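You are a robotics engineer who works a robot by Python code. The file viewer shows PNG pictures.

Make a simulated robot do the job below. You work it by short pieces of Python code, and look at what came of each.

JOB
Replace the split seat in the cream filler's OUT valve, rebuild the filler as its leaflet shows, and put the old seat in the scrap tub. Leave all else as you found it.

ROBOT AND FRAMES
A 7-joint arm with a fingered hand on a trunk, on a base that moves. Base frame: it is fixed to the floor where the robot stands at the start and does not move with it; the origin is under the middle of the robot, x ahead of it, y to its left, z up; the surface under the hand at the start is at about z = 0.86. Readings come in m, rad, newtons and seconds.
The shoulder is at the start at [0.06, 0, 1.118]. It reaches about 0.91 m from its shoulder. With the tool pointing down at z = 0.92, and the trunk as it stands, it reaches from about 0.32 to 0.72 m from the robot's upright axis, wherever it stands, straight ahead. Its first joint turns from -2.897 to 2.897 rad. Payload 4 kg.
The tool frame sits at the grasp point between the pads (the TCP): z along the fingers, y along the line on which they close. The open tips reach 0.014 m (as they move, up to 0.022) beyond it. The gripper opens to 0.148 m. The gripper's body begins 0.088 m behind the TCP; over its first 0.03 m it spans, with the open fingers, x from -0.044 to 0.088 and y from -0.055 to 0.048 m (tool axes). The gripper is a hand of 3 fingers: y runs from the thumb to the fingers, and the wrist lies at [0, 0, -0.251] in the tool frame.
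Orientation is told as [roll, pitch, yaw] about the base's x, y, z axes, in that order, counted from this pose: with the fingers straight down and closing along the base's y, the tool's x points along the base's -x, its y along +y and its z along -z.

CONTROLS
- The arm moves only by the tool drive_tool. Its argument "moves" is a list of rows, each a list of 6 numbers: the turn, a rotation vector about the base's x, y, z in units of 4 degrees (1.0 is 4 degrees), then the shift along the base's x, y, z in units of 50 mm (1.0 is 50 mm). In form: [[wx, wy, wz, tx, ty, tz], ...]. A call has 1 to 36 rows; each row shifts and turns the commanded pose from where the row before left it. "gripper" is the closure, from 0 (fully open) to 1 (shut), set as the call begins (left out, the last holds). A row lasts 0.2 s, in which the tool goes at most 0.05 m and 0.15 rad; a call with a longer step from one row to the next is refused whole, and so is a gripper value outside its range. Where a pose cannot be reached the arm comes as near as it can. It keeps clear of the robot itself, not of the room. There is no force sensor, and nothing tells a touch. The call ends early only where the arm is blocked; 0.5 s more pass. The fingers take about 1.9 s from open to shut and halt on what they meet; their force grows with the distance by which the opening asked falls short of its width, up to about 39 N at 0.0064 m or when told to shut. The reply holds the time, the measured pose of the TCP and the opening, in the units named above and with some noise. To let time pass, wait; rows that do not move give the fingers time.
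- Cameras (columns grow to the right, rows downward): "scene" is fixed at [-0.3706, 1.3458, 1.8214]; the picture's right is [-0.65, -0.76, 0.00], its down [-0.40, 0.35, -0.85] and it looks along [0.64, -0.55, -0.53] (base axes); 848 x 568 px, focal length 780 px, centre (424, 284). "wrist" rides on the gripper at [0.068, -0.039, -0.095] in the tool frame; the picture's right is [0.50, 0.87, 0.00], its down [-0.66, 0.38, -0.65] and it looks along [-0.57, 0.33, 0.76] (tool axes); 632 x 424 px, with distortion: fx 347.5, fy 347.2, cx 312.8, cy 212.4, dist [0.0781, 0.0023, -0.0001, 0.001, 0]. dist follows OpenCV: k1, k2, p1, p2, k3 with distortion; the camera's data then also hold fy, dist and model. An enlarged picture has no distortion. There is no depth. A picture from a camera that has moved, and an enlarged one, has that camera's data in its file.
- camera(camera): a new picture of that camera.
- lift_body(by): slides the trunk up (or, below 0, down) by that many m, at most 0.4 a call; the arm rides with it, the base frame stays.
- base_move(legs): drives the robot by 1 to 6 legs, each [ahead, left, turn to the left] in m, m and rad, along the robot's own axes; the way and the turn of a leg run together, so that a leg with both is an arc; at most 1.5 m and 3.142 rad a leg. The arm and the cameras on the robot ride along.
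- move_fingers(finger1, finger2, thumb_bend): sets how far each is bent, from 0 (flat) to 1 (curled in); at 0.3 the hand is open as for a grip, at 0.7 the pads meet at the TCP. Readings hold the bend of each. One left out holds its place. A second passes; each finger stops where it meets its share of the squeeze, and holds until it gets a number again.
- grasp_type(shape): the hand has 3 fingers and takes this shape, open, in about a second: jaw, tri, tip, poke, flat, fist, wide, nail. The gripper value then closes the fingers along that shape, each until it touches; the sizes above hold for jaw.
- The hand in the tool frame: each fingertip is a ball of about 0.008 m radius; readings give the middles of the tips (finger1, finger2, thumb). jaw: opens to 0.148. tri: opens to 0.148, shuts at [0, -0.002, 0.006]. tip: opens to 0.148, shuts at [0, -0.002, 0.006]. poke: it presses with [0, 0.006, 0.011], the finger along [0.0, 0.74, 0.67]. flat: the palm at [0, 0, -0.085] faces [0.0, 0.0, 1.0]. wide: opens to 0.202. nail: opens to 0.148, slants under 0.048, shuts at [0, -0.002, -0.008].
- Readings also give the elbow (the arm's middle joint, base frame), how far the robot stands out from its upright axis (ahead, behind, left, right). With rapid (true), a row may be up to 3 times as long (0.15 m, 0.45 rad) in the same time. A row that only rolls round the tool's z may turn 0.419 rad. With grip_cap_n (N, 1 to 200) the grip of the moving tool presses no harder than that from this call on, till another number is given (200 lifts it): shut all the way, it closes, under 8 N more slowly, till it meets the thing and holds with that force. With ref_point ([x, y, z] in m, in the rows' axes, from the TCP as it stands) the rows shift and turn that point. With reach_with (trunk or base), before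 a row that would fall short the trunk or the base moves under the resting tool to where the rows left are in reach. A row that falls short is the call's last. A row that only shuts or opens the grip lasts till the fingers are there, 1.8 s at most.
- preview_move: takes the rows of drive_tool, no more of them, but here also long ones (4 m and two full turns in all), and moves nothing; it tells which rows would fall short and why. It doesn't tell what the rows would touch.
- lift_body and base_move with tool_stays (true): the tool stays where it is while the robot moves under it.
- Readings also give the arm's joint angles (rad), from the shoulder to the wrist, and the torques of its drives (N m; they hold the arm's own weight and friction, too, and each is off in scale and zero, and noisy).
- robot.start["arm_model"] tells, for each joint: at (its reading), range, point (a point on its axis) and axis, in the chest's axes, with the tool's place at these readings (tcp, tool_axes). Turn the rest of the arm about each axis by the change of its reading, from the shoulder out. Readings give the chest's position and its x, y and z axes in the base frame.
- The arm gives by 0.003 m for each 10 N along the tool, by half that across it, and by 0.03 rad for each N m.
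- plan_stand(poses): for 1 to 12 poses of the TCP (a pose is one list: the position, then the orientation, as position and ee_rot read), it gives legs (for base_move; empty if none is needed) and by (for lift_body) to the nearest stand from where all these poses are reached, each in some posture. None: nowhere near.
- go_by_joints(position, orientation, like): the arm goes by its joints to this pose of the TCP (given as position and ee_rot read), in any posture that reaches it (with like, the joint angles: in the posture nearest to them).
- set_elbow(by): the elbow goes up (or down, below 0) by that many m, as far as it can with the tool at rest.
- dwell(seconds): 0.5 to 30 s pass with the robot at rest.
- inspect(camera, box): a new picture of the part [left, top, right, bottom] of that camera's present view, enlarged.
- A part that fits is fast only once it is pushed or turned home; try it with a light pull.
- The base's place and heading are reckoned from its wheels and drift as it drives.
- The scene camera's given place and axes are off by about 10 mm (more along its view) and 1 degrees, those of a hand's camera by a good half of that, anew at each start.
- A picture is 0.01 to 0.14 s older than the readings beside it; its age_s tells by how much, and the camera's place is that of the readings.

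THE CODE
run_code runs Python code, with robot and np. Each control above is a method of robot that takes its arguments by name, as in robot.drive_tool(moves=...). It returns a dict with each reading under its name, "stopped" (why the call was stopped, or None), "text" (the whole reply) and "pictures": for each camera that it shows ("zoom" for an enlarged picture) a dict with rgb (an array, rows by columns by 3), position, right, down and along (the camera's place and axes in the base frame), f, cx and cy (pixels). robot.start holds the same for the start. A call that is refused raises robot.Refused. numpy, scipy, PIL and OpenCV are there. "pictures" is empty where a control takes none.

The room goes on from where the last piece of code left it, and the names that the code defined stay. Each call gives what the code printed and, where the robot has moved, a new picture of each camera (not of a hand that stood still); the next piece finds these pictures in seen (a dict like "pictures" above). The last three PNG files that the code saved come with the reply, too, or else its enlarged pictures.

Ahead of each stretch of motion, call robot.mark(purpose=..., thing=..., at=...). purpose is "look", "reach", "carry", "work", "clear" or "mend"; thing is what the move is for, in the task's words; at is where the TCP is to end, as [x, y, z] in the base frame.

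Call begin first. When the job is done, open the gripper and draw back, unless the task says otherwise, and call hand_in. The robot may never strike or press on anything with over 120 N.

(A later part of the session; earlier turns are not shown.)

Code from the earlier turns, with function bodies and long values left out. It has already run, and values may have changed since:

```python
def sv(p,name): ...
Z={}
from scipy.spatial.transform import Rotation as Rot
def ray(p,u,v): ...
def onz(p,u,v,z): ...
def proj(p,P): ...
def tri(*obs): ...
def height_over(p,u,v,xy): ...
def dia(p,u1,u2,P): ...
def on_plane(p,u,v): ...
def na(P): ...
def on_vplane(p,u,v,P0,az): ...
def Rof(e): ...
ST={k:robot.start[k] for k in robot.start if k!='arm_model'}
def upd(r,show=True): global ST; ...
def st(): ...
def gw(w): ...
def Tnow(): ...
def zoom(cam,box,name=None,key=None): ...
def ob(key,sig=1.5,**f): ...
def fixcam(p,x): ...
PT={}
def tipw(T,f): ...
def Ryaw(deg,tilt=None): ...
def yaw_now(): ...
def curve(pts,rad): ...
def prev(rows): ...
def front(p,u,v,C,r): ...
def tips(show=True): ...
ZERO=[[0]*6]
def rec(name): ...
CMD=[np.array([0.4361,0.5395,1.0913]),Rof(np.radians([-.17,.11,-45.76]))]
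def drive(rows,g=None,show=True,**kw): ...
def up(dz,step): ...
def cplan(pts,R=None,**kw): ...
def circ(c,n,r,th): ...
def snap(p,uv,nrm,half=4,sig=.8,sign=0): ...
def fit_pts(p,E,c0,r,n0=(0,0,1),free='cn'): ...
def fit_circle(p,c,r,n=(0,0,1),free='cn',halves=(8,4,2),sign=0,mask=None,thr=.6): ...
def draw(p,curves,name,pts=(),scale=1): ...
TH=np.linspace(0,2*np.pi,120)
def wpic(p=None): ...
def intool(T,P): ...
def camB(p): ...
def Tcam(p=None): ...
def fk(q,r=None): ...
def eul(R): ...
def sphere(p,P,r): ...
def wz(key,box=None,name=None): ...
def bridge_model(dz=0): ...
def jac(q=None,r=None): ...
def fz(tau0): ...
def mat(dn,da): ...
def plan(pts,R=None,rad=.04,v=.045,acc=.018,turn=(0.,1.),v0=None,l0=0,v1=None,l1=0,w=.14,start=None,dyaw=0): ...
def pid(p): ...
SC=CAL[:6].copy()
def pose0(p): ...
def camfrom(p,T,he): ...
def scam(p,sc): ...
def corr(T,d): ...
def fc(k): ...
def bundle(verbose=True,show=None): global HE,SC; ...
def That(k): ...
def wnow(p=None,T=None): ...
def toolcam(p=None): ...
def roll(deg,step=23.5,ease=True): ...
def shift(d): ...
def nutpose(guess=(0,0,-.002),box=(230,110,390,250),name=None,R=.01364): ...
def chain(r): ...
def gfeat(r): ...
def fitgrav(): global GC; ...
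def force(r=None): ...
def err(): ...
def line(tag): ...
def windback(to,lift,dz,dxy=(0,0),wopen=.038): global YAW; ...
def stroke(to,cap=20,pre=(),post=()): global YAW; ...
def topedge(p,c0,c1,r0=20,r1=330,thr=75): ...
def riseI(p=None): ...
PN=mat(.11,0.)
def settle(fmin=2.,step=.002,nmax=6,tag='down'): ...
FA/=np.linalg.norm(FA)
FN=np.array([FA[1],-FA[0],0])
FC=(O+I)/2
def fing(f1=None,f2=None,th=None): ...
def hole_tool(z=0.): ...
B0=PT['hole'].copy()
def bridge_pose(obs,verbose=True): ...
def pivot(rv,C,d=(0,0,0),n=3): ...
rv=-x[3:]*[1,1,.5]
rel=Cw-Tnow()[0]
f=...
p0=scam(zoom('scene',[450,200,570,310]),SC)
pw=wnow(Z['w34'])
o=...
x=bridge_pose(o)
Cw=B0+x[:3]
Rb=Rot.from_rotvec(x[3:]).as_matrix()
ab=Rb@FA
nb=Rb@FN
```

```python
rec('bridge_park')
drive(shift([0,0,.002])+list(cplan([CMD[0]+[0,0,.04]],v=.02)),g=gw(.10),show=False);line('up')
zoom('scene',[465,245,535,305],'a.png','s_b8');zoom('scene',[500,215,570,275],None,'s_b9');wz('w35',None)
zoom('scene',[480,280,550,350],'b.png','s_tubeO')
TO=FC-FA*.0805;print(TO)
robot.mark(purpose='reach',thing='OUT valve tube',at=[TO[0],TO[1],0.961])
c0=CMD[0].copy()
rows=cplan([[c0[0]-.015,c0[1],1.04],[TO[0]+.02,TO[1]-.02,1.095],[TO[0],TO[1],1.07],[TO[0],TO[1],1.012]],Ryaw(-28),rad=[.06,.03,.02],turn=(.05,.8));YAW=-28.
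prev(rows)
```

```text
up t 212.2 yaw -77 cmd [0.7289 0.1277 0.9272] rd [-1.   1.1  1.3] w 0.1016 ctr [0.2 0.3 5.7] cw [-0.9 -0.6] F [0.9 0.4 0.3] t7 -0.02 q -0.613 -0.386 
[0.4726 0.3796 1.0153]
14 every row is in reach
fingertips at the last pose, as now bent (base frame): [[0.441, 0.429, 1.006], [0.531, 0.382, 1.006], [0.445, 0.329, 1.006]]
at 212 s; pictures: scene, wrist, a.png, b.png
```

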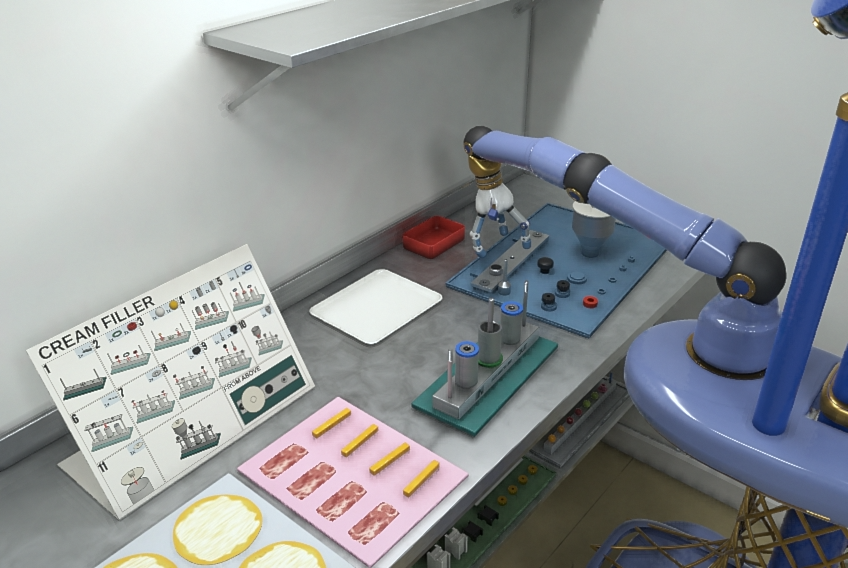

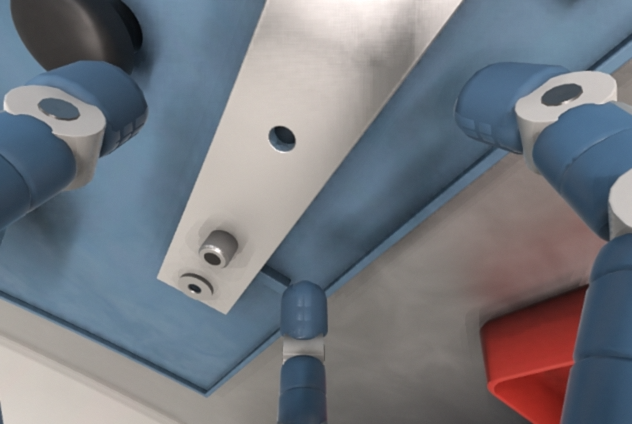

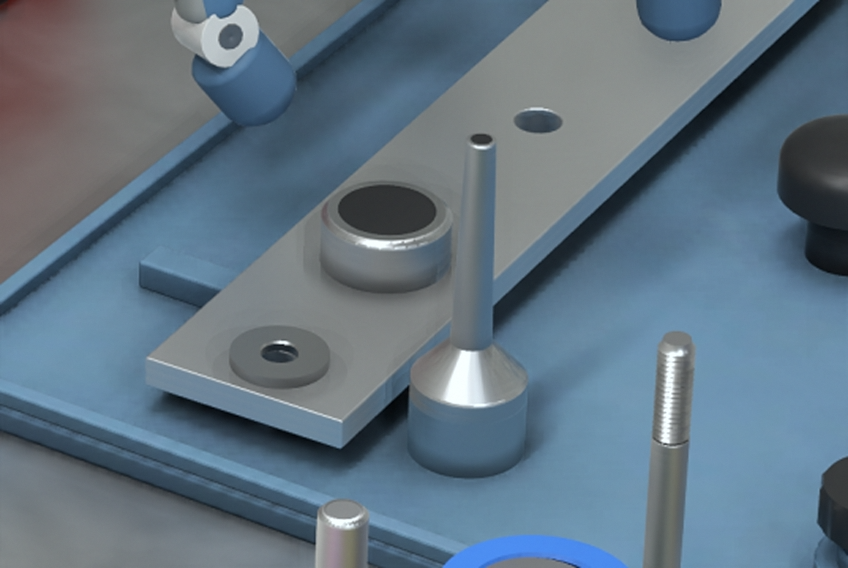

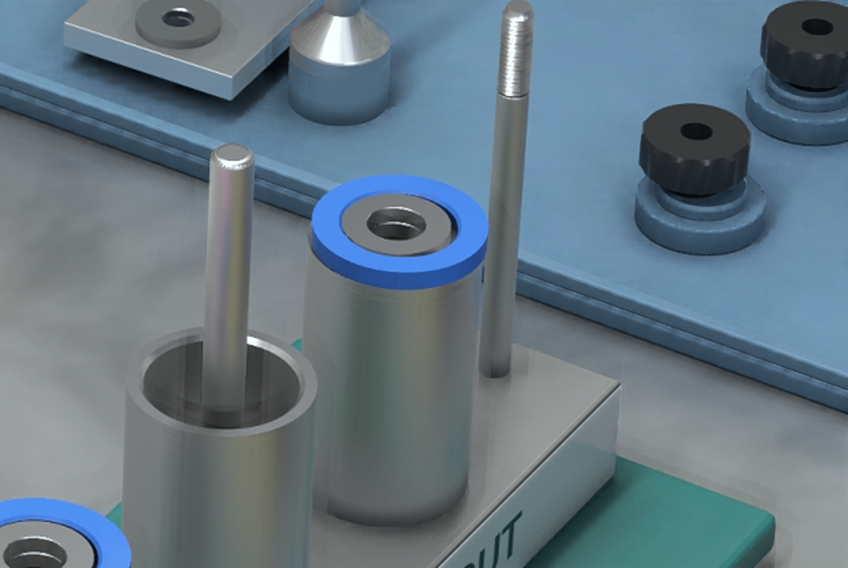

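```python
drive(rows,g=gw(.060))
wz('w36',None);wz('w36_z',[200,40,410,230],'a.png')
p=wnow(Z['w36_z']);c,n,r,e=fit_circle(p,np.array([TO[0],TO[1],.9827]),.021,free='r',halves=(12,5,2));print('ring',c,r,e);draw(p,[circ(c,n,r,TH)],'b.png')
print(pose0(Z['w36'])[0])
```

```text
t 215.6 p [0.4727 0.3778 1.012 ] rot [ -0.06   0.06 -28.13] w 0.0598 stop None
   q [-0.845, 0.319, -0.501, 1.939, 0.188, 0.93, -0.674] tau [0.17, -10.8, -1.16, -5.28, 0.04, 0.08, -0.02]
   -cmd mm: read [ 0.1 -1.8  0. ] cam [ 1.7 -2.5 -0. ] deg [ 0.06  0.01 -0.19] F [0.1 0.  0.1] t7 -0.01
ring [0.4725 0.3794 0.9827] 0.020950133603184807 2.183395087931861e-05
[0.4733 0.3781 1.0121]
at 216 s; pictures: scene, wrist, a.png, b.png
```

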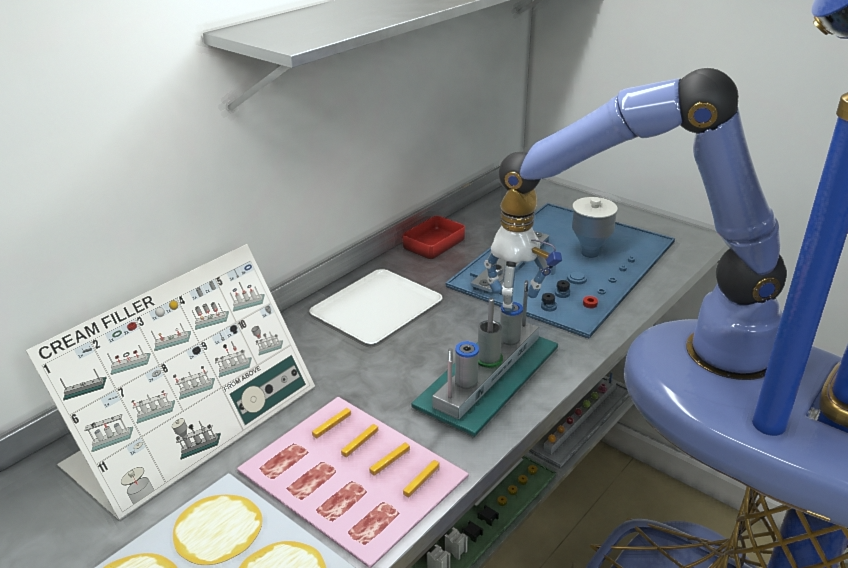

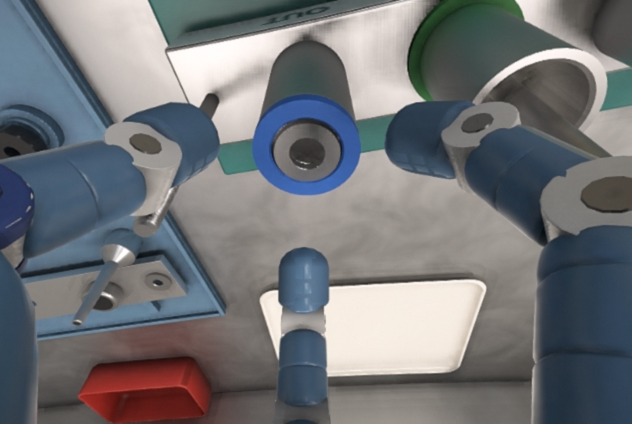

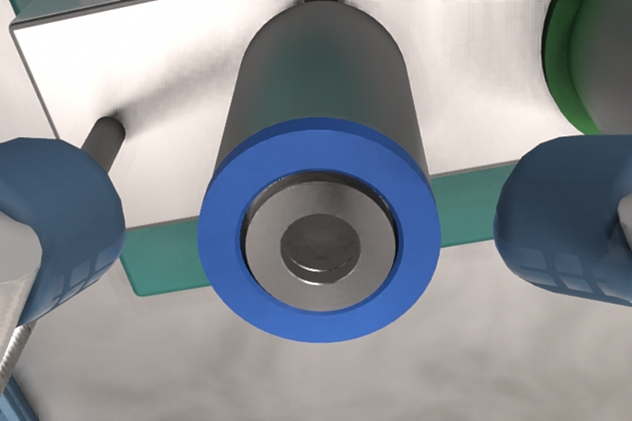

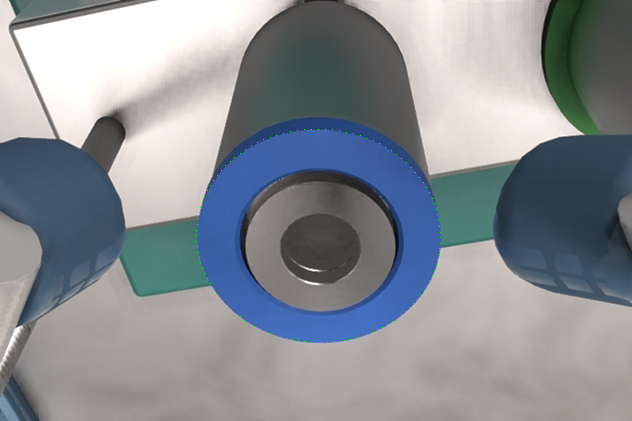

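```python
drive(cplan([CMD[0]+[-.0005,.0010,-.02],CMD[0]+[-.0005,.0010,-.053]],v=.02,rad=.01),show=False);line('at')
wz('w37',None)
drive(ZERO,g=gw(.036),grip_cap_n=25,show=False);line('grip');tips();rec('tube_on');wz('w37_z',[200,120,410,330],'a.png')
robot.mark(purpose='work',thing='OUT valve tube',at=[TO[0],TO[1],1.02])
drive(up(.008,.002),show=False);line('lift');tips();zoom('scene',[480,280,550,350],'b.png');wz('w38_z',[200,120,410,330],'c.png')
```

```text
at t 216.7 yaw -28 cmd [0.4721 0.3806 0.959 ] rd [-0.  -1.5 -2.3] w 0.0598 ctr [-0.  -0.   6.2] cw [-0.  -0.1] F [-0.2  0.1  0.5] t7 0.05 q -0.454 -0.723 
grip t 217.9 yaw -28 cmd [0.4721 0.3806 0.959 ] rd [ 0.2 -1.4 -2.6] w 0.0403 ctr [0.2 0.  4.7] cw [-0.2  0.1] F [ 0.3  0.1 -1.2] t7 0.03 q -0.454 -0.723 
   tips [[0.0222, 0.0124, 0.0041], [-0.022, 0.012, 0.0055], [0.0, -0.0252, 0.0045]] centre(tool) [0.0002 0.    ] d 0.0345 world [0.4721 0.3793 0.9517]
lift t 219.2 yaw -28 cmd [0.4721 0.3806 0.967 ] rd [0.4 1.6 0.2] w 0.0403 ctr [0.2 0.  4.7] cw [-0.2  0.1] F [ 0.3 -0.2 -3.7] t7 0.05 q -0.459 -0.707 
   tips [[0.0222, 0.0124, 0.0041], [-0.022, 0.012, 0.0055], [0.0, -0.0252, 0.0045]] centre(tool) [0.0002 0.    ] d 0.0345 world [0.4723 0.3823 0.9625]
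at 219 s; pictures: scene, wrist, a.png, b.png, c.png
```

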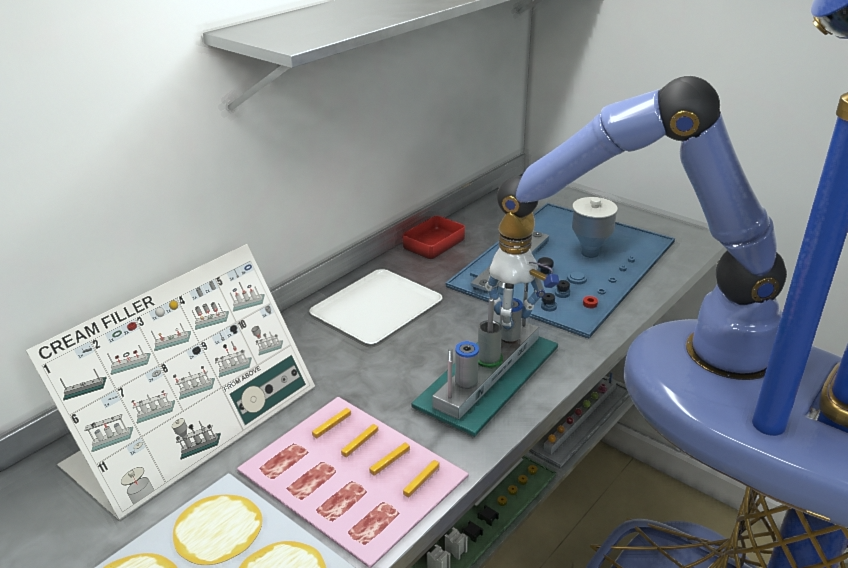

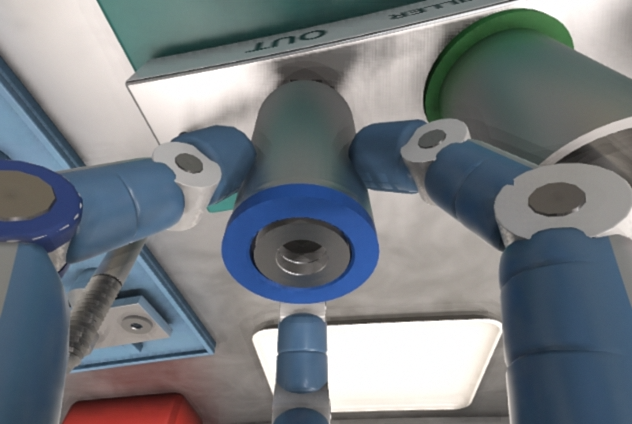

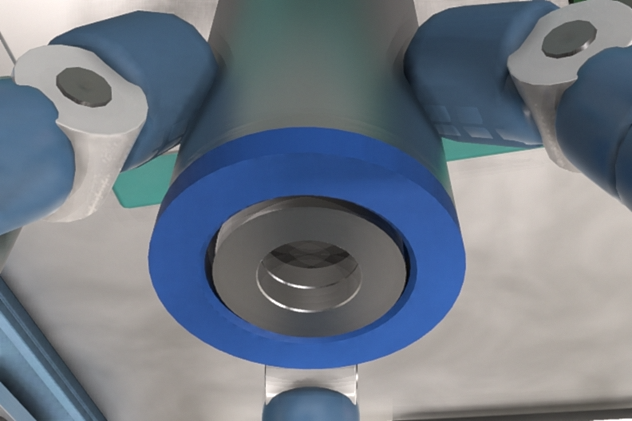

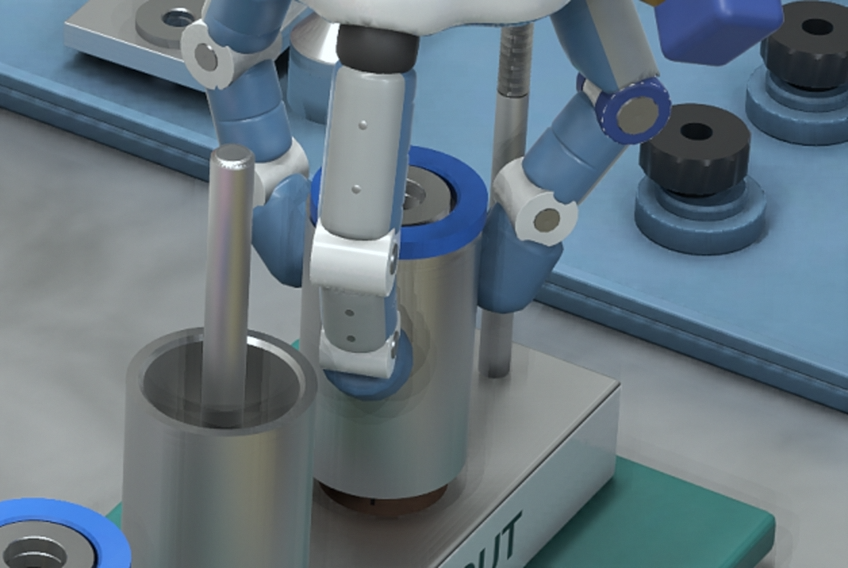

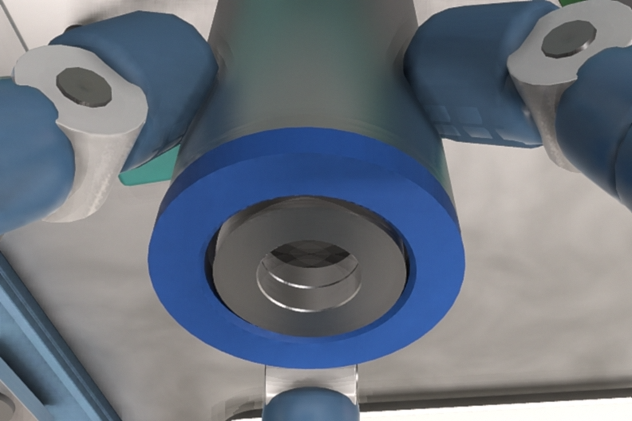

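```python
rec('tube_l1')
drive(up(.030,.006),show=False);line('lift');tips();rec('tube_l2');zoom('scene',[480,290,550,360],'b.png','s_seat0');wz('w39',None);wz('w39_z',[200,30,410,230],'c.png')
```

```text
lift t 220.6 yaw -28 cmd [0.4721 0.3806 0.997 ] rd [-0.5  0.3 -0.4] w 0.0403 ctr [-0.2 -0.2  4.6] cw [ 0.1 -0.3] F [ 0.3  0.  -3.1] t7 0.1 q -0.471 -0.675 
   tips [[0.021, 0.0129, 0.0039], [-0.022, 0.012, 0.0055], [0.0, -0.0252, 0.0045]] centre(tool) [-0.0002 -0.0002] d 0.0339 world [0.4717 0.3806 0.992 ]
at 221 s; pictures: scene, wrist, b.png, c.png
```

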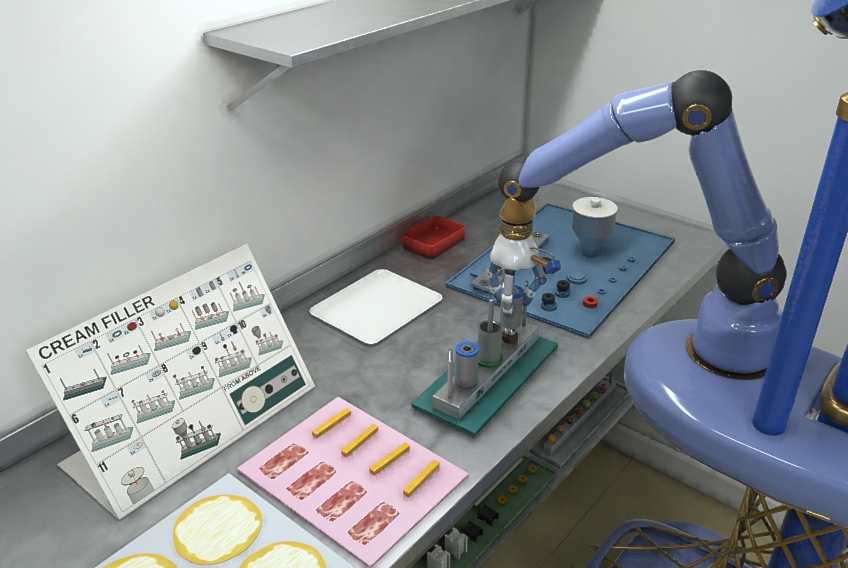

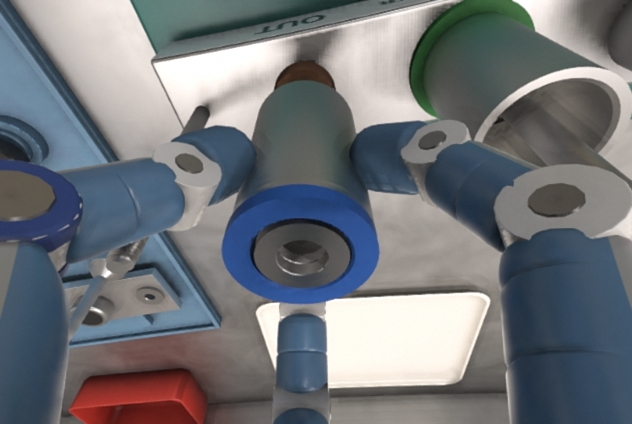

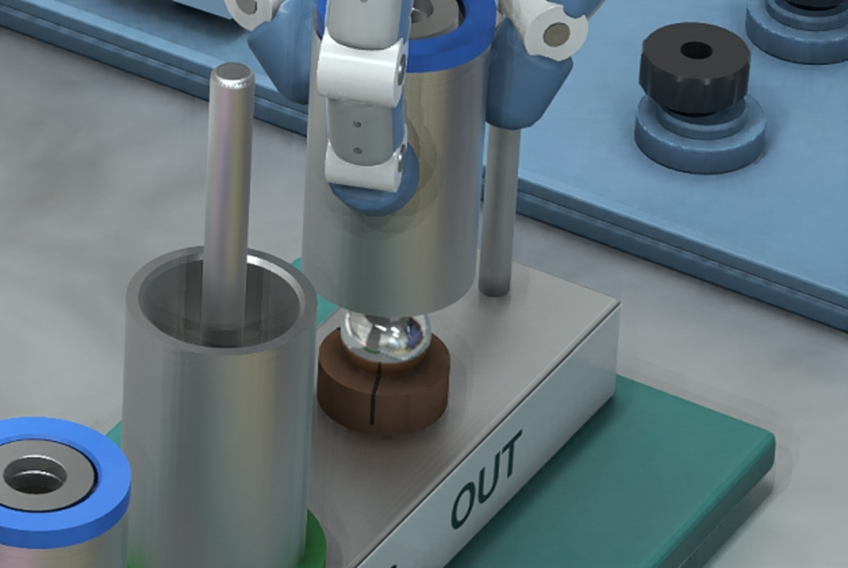

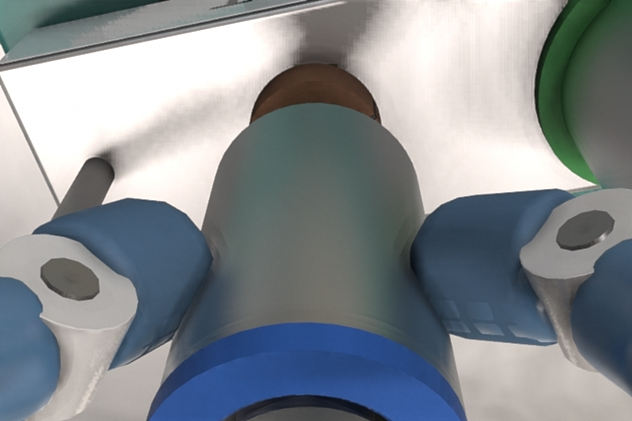

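```python
PTu=mat(.068,-.066)
robot.mark(purpose='carry',thing='OUT valve tube',at=[PTu[0],PTu[1],0.917])
c0=CMD[0].copy()
drive(cplan([[c0[0],c0[1],1.045],[0.535,0.38,1.055],[PTu[0],PTu[1],1.02],[PTu[0],PTu[1],0.919]],rad=[.02,.04,.04],v=.04,acc=.012,v1=.01,l1=.012),show=False);line('over')
def settle(f0,df=2.,step=.002,nmax=6,tag='down'):
    for i in range(nmax):
        if force()[0][2]>f0+df: break
        drive(shift([0,0,-step]),show=False);line(tag)
settle(-3.);tips();rec('tube_park');zoom('scene',[500,220,590,310],'a.png');zoom('scene',[485,305,545,360],'b.png','s_ball')
```

```text
over t 224.0 yaw -28 cmd [0.6128 0.1452 0.919 ] rd [0.3 1.6 0. ] w 0.0399 ctr [-0.2 -0.2  4.6] cw [ 0.1 -0.3] F [ 0.4  0.1 -4.5] t7 0.07 q -0.476 -1.403 
down t 224.7 yaw -28 cmd [0.6128 0.1452 0.917 ] rd [1.2 1.3 1.3] w 0.0403 ctr [-0.9  0.8  4.4] cw [1.1 0.3] F [-0.2  1.1  0.2] t7 -0.02 q -0.506 -1.424 
   tips [[0.021, 0.0129, 0.0039], [-0.0223, 0.0136, 0.0053], [-0.0001, -0.0241, 0.0041]] centre(tool) [-0.0009  0.0008] d 0.0339 world [0.6151 0.1468 0.9139]
at 225 s; pictures: scene, wrist, a.png, b.png
```

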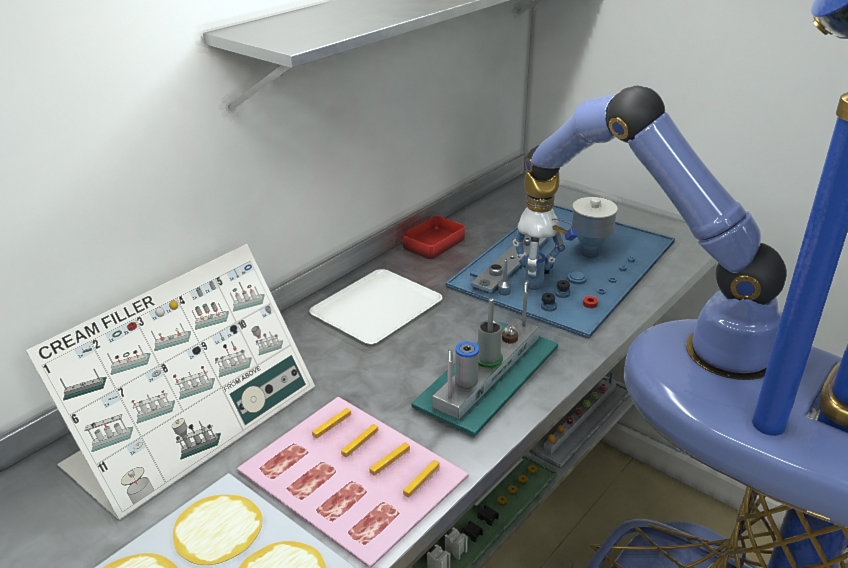

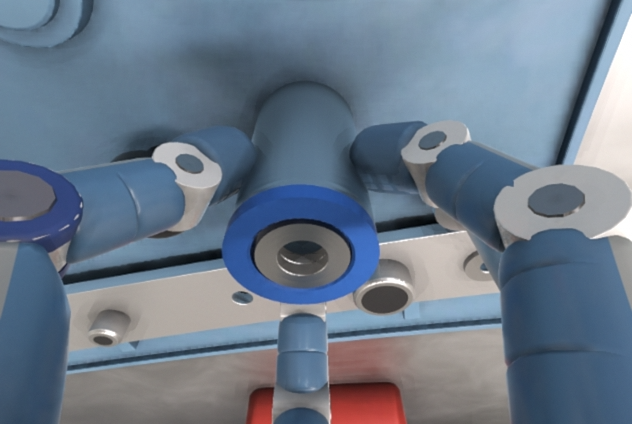

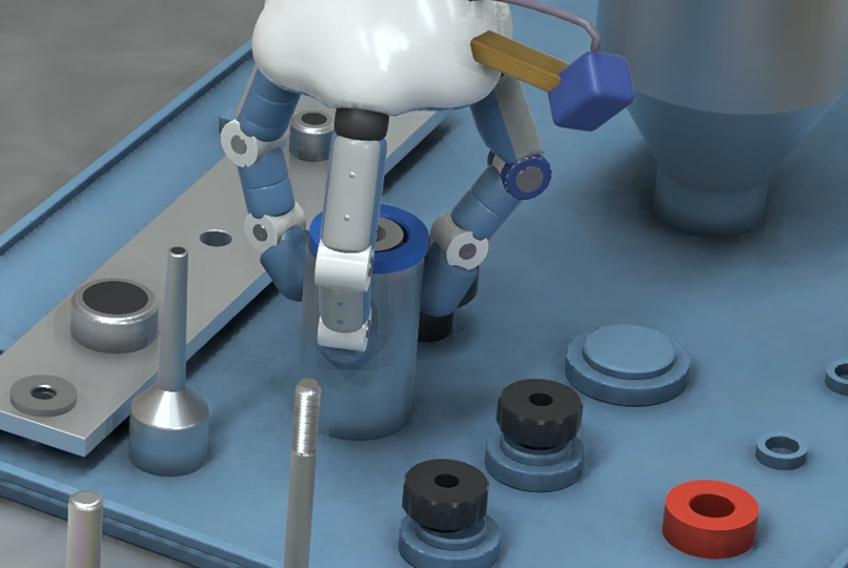

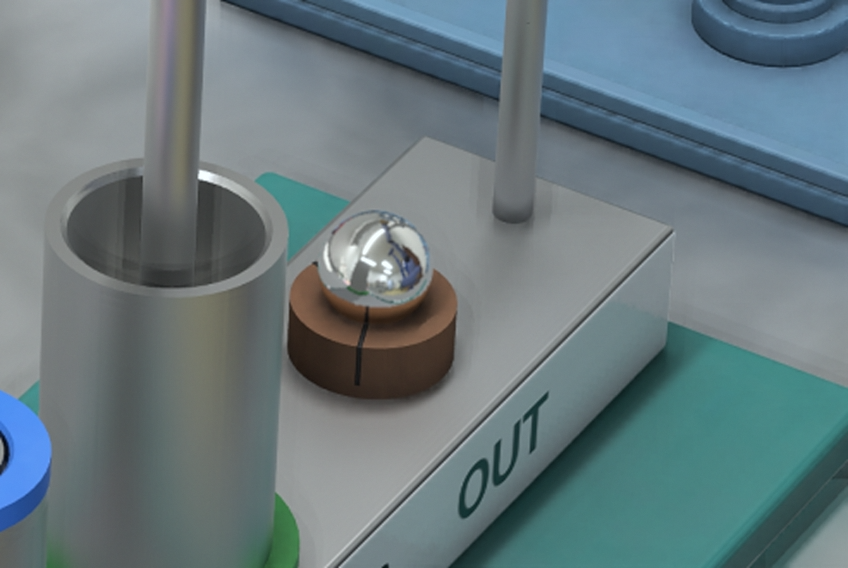

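```python
p=fc('s_ball');
print('ball',height_over(p,376,264,TO[:2]),dia(p,319,433,[TO[0],TO[1],.93]),'seat d',dia(p,289,457,[TO[0],TO[1],.92]),'top front',front(p,373,348,TO,.016),'bottom front',front(p,371,399,TO,.016))
print('block',PT['baseON'],PT['baseIN'],'barrel d',dia(p,45,288,[FC[0],FC[1],.98]))
robot.mark(purpose='clear',thing='OUT valve tube',at=[PTu[0],PTu[1],0.975])
drive(ZERO+list(cplan([CMD[0]+[0,0,.055]],v=.035)),g=gw(.058),show=False)
wz('w40',None,'a.png');wz('w40_z',[200,40,410,230])
robot.mark(purpose='reach',thing='OUT valve ball',at=[TO[0],TO[1],0.936])
c0=CMD[0].copy()
rows=cplan([[c0[0],c0[1],1.03],[0.53,0.37,1.065],[TO[0],TO[1],1.06],[TO[0],TO[1],0.965]],Ryaw(-14),rad=[.04,.04,.025],turn=(.1,.7));YAW=-14.
drive(rows,g=gw(.036))
wz('w41',None);wz('w41_z',[230,70,390,220],'b.png');zoom('scene',[470,260,560,360],'c.png')
```

```text
ball [0.4732 0.3801 0.9277] 0.021685324557647954 seat d 0.03206795915238019 top front 0.9195420094161074 bottom front 0.907597072303363
block [0.461  0.3075 0.9075] [0.3939 0.5969 0.9074] barrel d 0.04375298885610653
t 229.5 p [0.4716 0.3796 0.9649] rot [ -0.06  -0.06 -13.87] w 0.0359 stop None
   q [-0.773, 0.393, -0.419, 1.997, 0.22, 0.794, -0.944] tau [-0.2, -12.22, -1.39, -4.68, -0.03, -0.04, -0.01]
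   -cmd mm: read [-1.  -0.  -0.1] cam [-0.1 -0.8 -0. ] deg [-0.07 -0.07  0.12] F [-0.2  0.  -0.3] t7 0.0
at 230 s; pictures: scene, wrist, a.png, b.png, c.png
```

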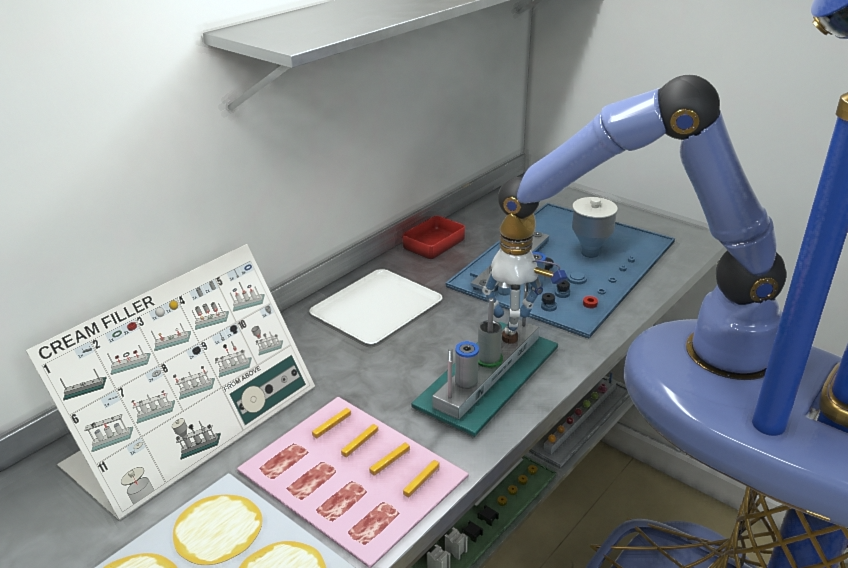

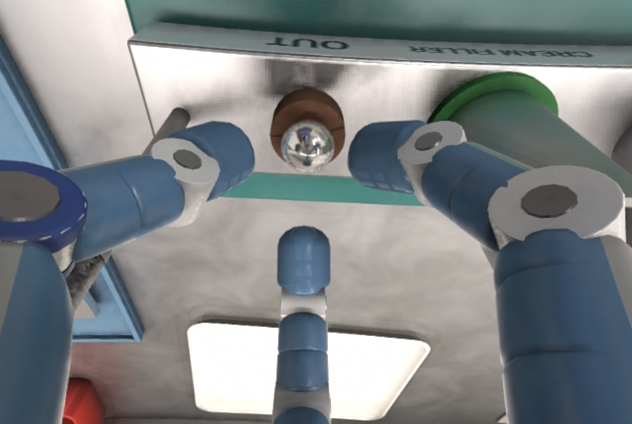

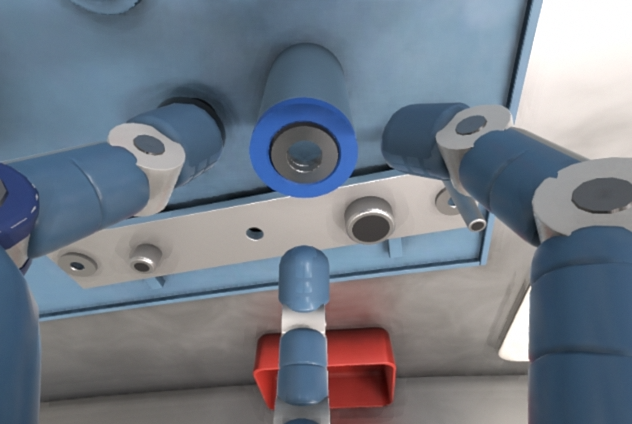

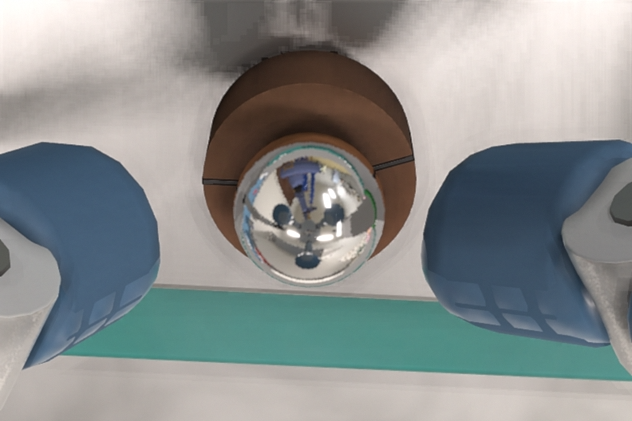

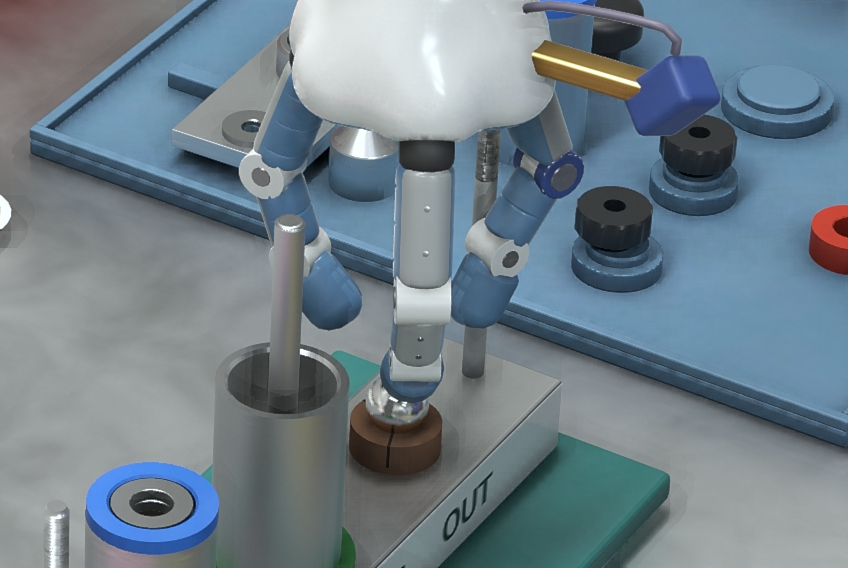

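```python
p=wnow(Z['w41_z']);Bc=onz(p,309,212,.9277);T=pose0(Z['w41_z']);print(Bc,T[0]);d=Bc+[0,0,.006]-T[0];print(d)
d[:2]*=.7
drive(cplan([CMD[0]+[d[0],d[1],-.012],CMD[0]+d+[0,0,.0005]],v=.014,rad=.008),show=False);line('at');wz('w42_z',[230,110,390,260],'a.png')
print(onz(toolcam(Z['w42_z']),309,212,.006))
```

```text
[0.4726 0.3818 0.9277] [0.4719 0.3799 0.965 ]
[ 0.0007  0.0019 -0.0313]
at t 230.5 yaw -14 cmd [0.4731 0.3809 0.9342] rd [-1.1  1.1 -1.4] w 0.0359 ctr [ 0.2 -0.4  6. ] cw [-0.2 -0.4] F [ 0.  -0.3 -0.2] t7 -0.04 q -0.387 -0.967 
[0.0026 0.0008 0.006 ]
at 231 s; pictures: scene, wrist, a.png
```

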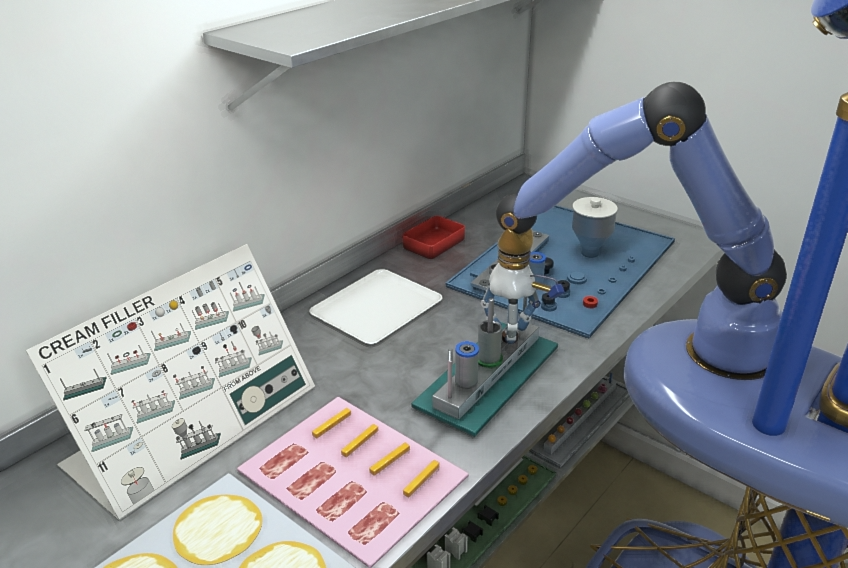

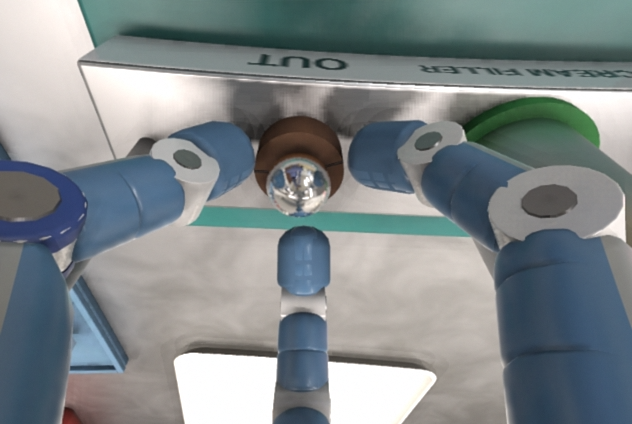

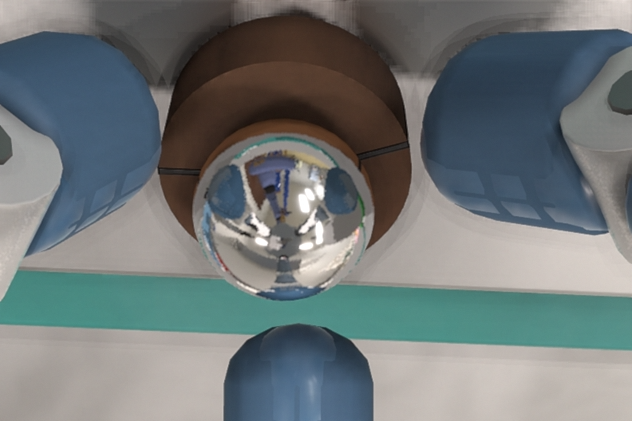

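```python
print(onz(toolcam(Z['w42_z']),284,210,.0052))
drive(ZERO,g=gw(.016),grip_cap_n=12,show=False);line('grip');tips();rec('ball_on');wz('w43_z',[230,110,390,260],'a.png')
robot.mark(purpose='carry',thing='OUT valve ball',at=[PT['ring1'][0],PT['ring1'][1],0.891])
drive(up(.004,.002),show=False);line('lift');tips();wz('w44_z',[230,110,390,260],'b.png');zoom('scene',[485,305,545,360],'c.png')
```

```text
[ 0.0019 -0.0022  0.0052]
grip t 231.8 yaw -14 cmd [0.4731 0.3809 0.9342] rd [-1.3  0.9 -1.2] w 0.0217 ctr [ 0.2 -0.4  4.7] cw [-0.3 -0.4] F [ 0.2 -0.1 -1.1] t7 0.03 q -0.387 -0.967 
   tips [[0.0145, 0.0086, 0.004], [-0.0141, 0.0085, 0.005], [-0.0002, -0.0173, 0.0052]] centre(tool) [ 0.0002 -0.0004] d 0.0178 world [0.4715 0.3814 0.9283]
lift t 232.5 yaw -14 cmd [0.4731 0.3809 0.9382] rd [-0.2  1.  -0.7] w 0.0219 ctr [ 0.  -0.5  4.9] cw [-0.1 -0.5] F [-0.   0.  -0.3] t7 0.02 q -0.389 -0.965 
   tips [[0.0142, 0.0084, 0.0045], [-0.0141, 0.0085, 0.005], [-0.0002, -0.0173, 0.0052]] centre(tool) [ 0.     -0.0005] d 0.0175 world [0.4728 0.3814 0.9326]
at 233 s; pictures: scene, wrist, a.png, b.png, c.png
```

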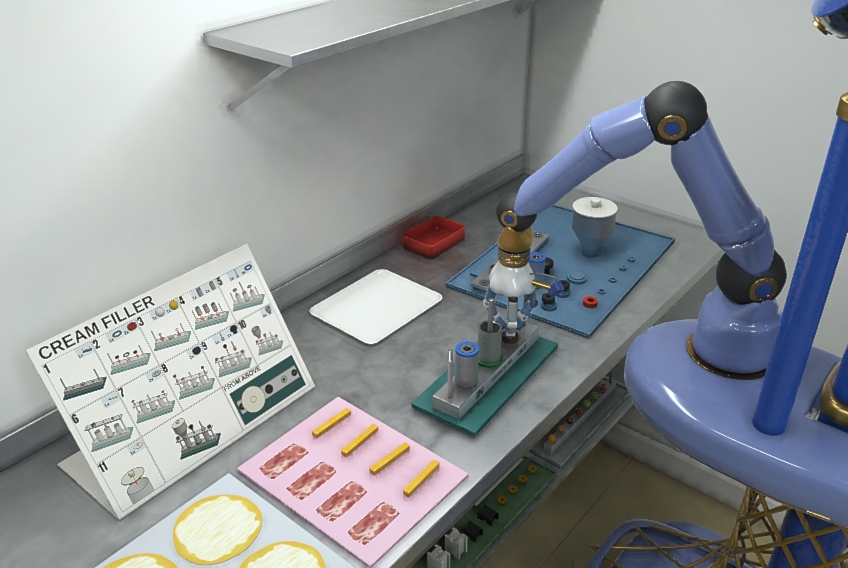

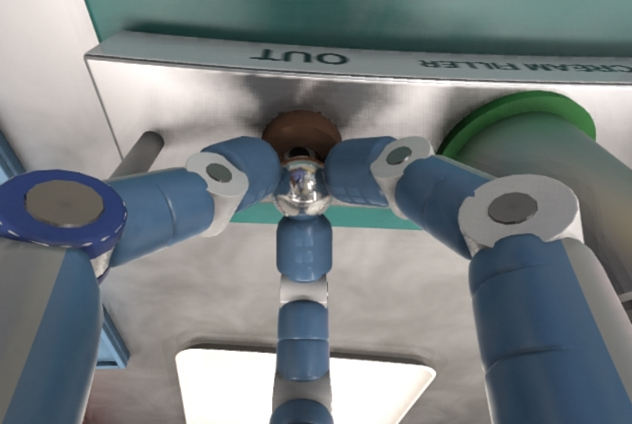

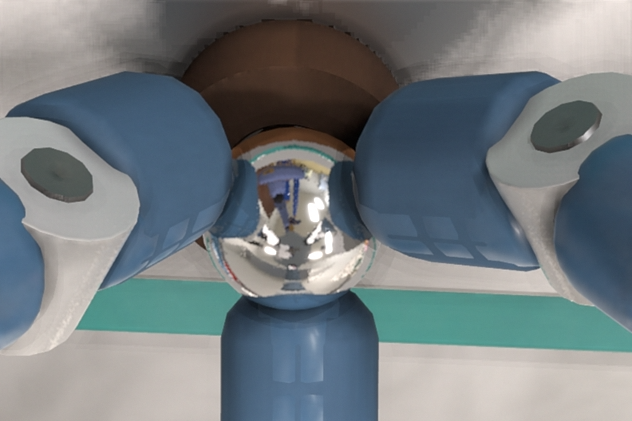

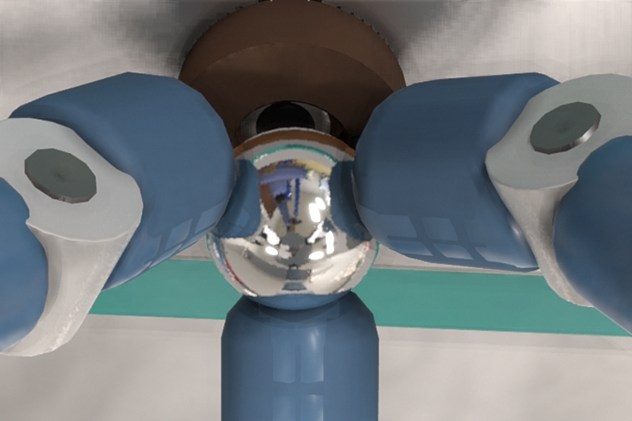

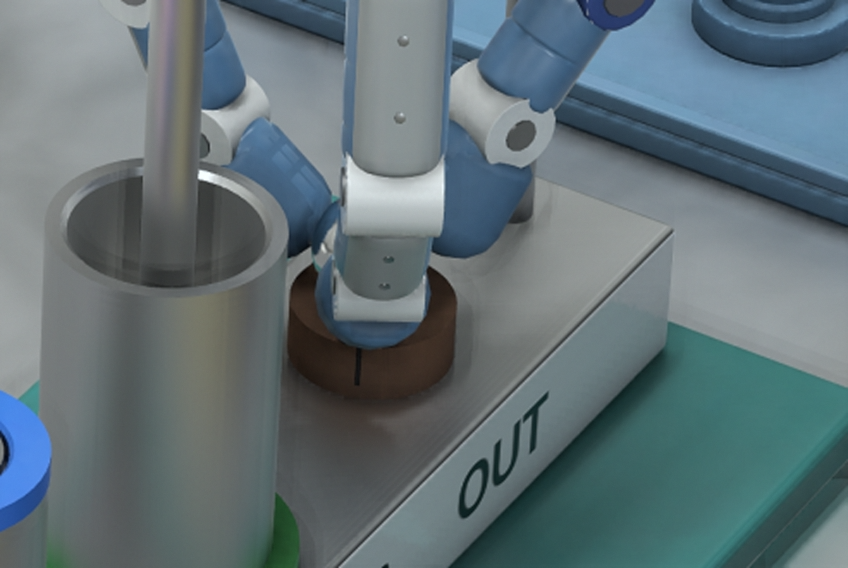

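```python
RG=PT['ring1'].copy();c0=CMD[0].copy()
drive(cplan([[c0[0],c0[1],1.065],[RG[0],RG[1]+.1,1.05],[RG[0],RG[1],.98],[RG[0],RG[1],0.904]],rad=[.025,.08,.04],v=.04,acc=.012,v1=.012,l1=.012),show=False);line('over');tips()
wz('w45_z',[230,80,390,230],'a.png');zoom('scene',[570,260,635,315],'b.png');zoom('scene',[485,305,545,360],'c.png','s_seat1')
```

```text
over t 236.3 yaw -14 cmd [0.4885 0.0603 0.904 ] rd [-0.6 -0.2 -0.7] w 0.0217 ctr [0.2 0.3 4.7] cw [-0.1  0.3] F [-0.4 -0.2  0.3] t7 -0.02 q -0.56 -1.998 
   tips [[0.0149, 0.0076, 0.004], [-0.0141, 0.0085, 0.005], [-0.0003, -0.0162, 0.0052]] centre(tool) [0.0002 0.0003] d 0.0169 world [0.4878 0.0604 0.8986]
at 236 s; pictures: scene, wrist, a.png, b.png, c.png
```

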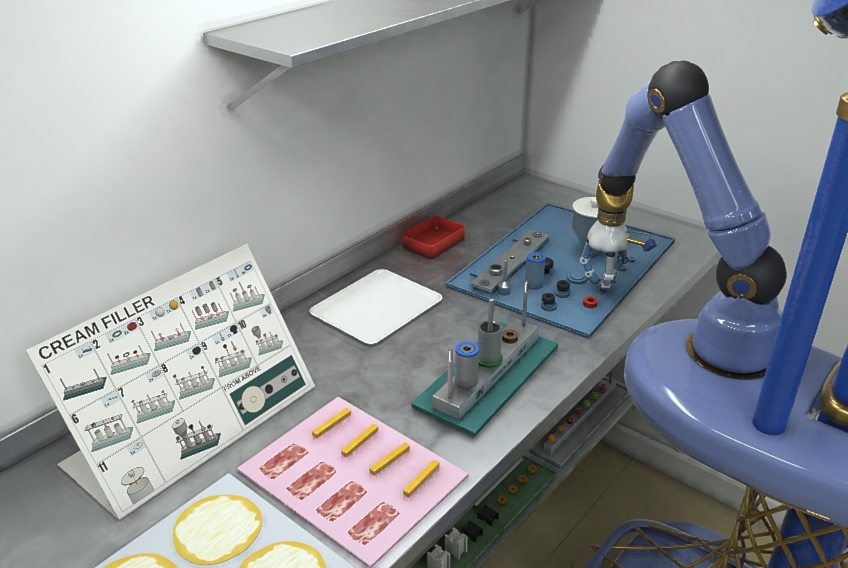

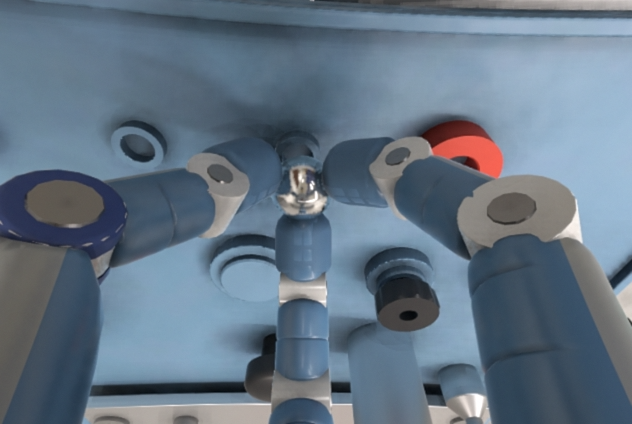

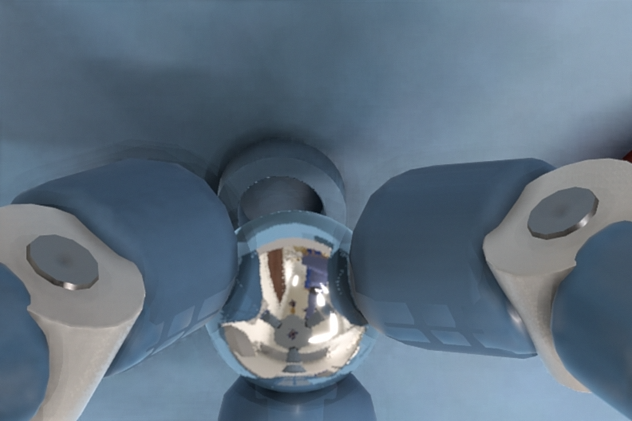

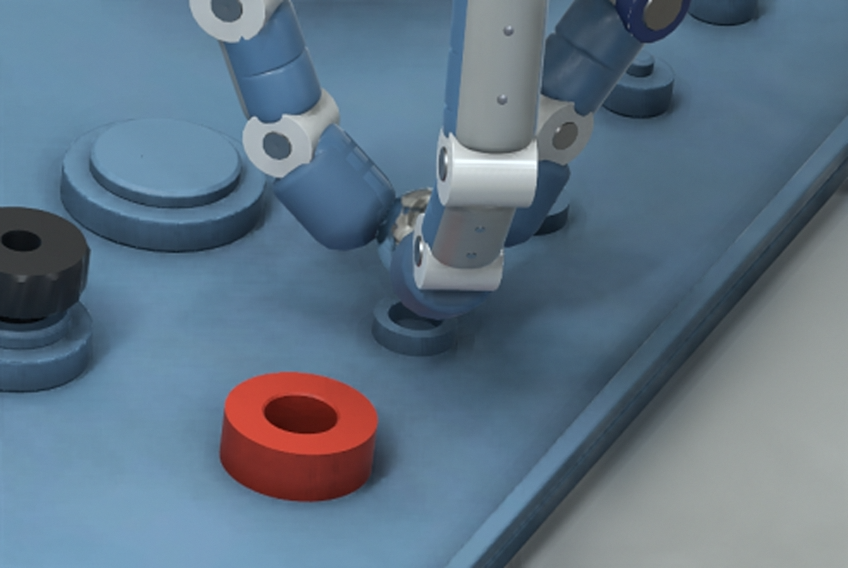

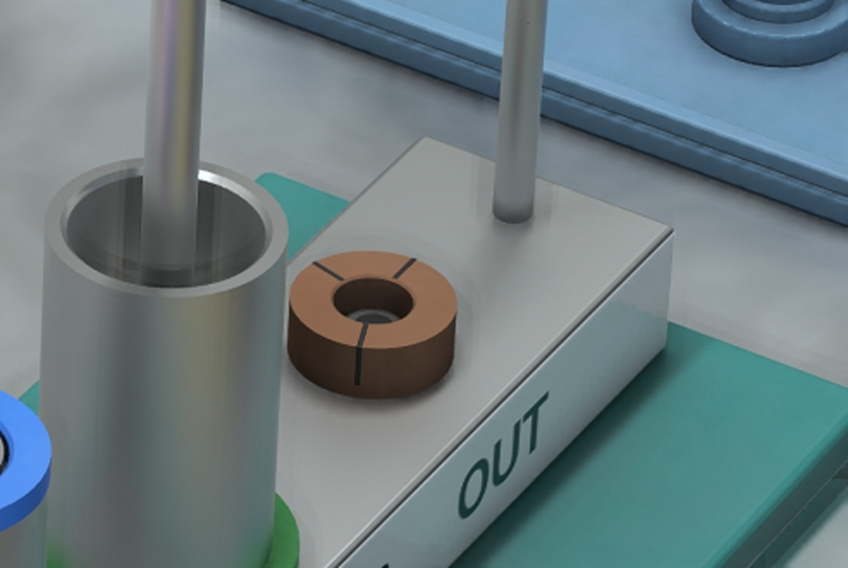

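```python
p=wnow(Z['w45_z']);T=pose0(Z['w45_z'])
cr=fit_pts(p,[(239,205),(250,186),(281,176),(312,187),(324,207)],np.array([RG[0],RG[1],.8752]),.0058,free='r');print('ring',cr)
cb=onz(p,292,301,T[0][2]-.005);print('ball',cb,T[0])
d=np.r_[(cr[0]-cb)[:2]*.7,0];print(d)
drive(cplan([CMD[0]+d+[0,0,-.005],CMD[0]+d+[0,0,-.0125]],v=.005,rad=.003),show=False);line('down');wz('w46_z',[230,80,390,230],'a.png')
settle(0,1.5,.0015);zoom('scene',[570,260,635,315],'b.png')
```

```text
ring (array([0.4889, 0.059 , 0.8752]), array([0., 0., 1.]), np.float64(0.0059276321368245555), np.float64(2.535215537841692e-05))
ball [0.4862 0.0603 0.898 ] [0.488  0.0608 0.903 ]
[ 0.0019 -0.0009  0.    ]
down t 237.3 yaw -14 cmd [0.4903 0.0594 0.8915] rd [ 0.5  1.1 -0.7] w 0.022 ctr [-0.   0.2  4.8] cw [0.1 0.2] F [-0.3  0.2  1.4] t7 -0.02 q -0.532 -2.019 
down t 238.0 yaw -14 cmd [0.4903 0.0594 0.89  ] rd [0.5 1.4 0.3] w 0.022 ctr [-0.2 -1.   5. ] cw [ 0. -1.] F [-1.2 -1.7  2.3] t7 0.06 q -0.531 -2.018
at 238 s; pictures: scene, wrist, a.png, b.png
```

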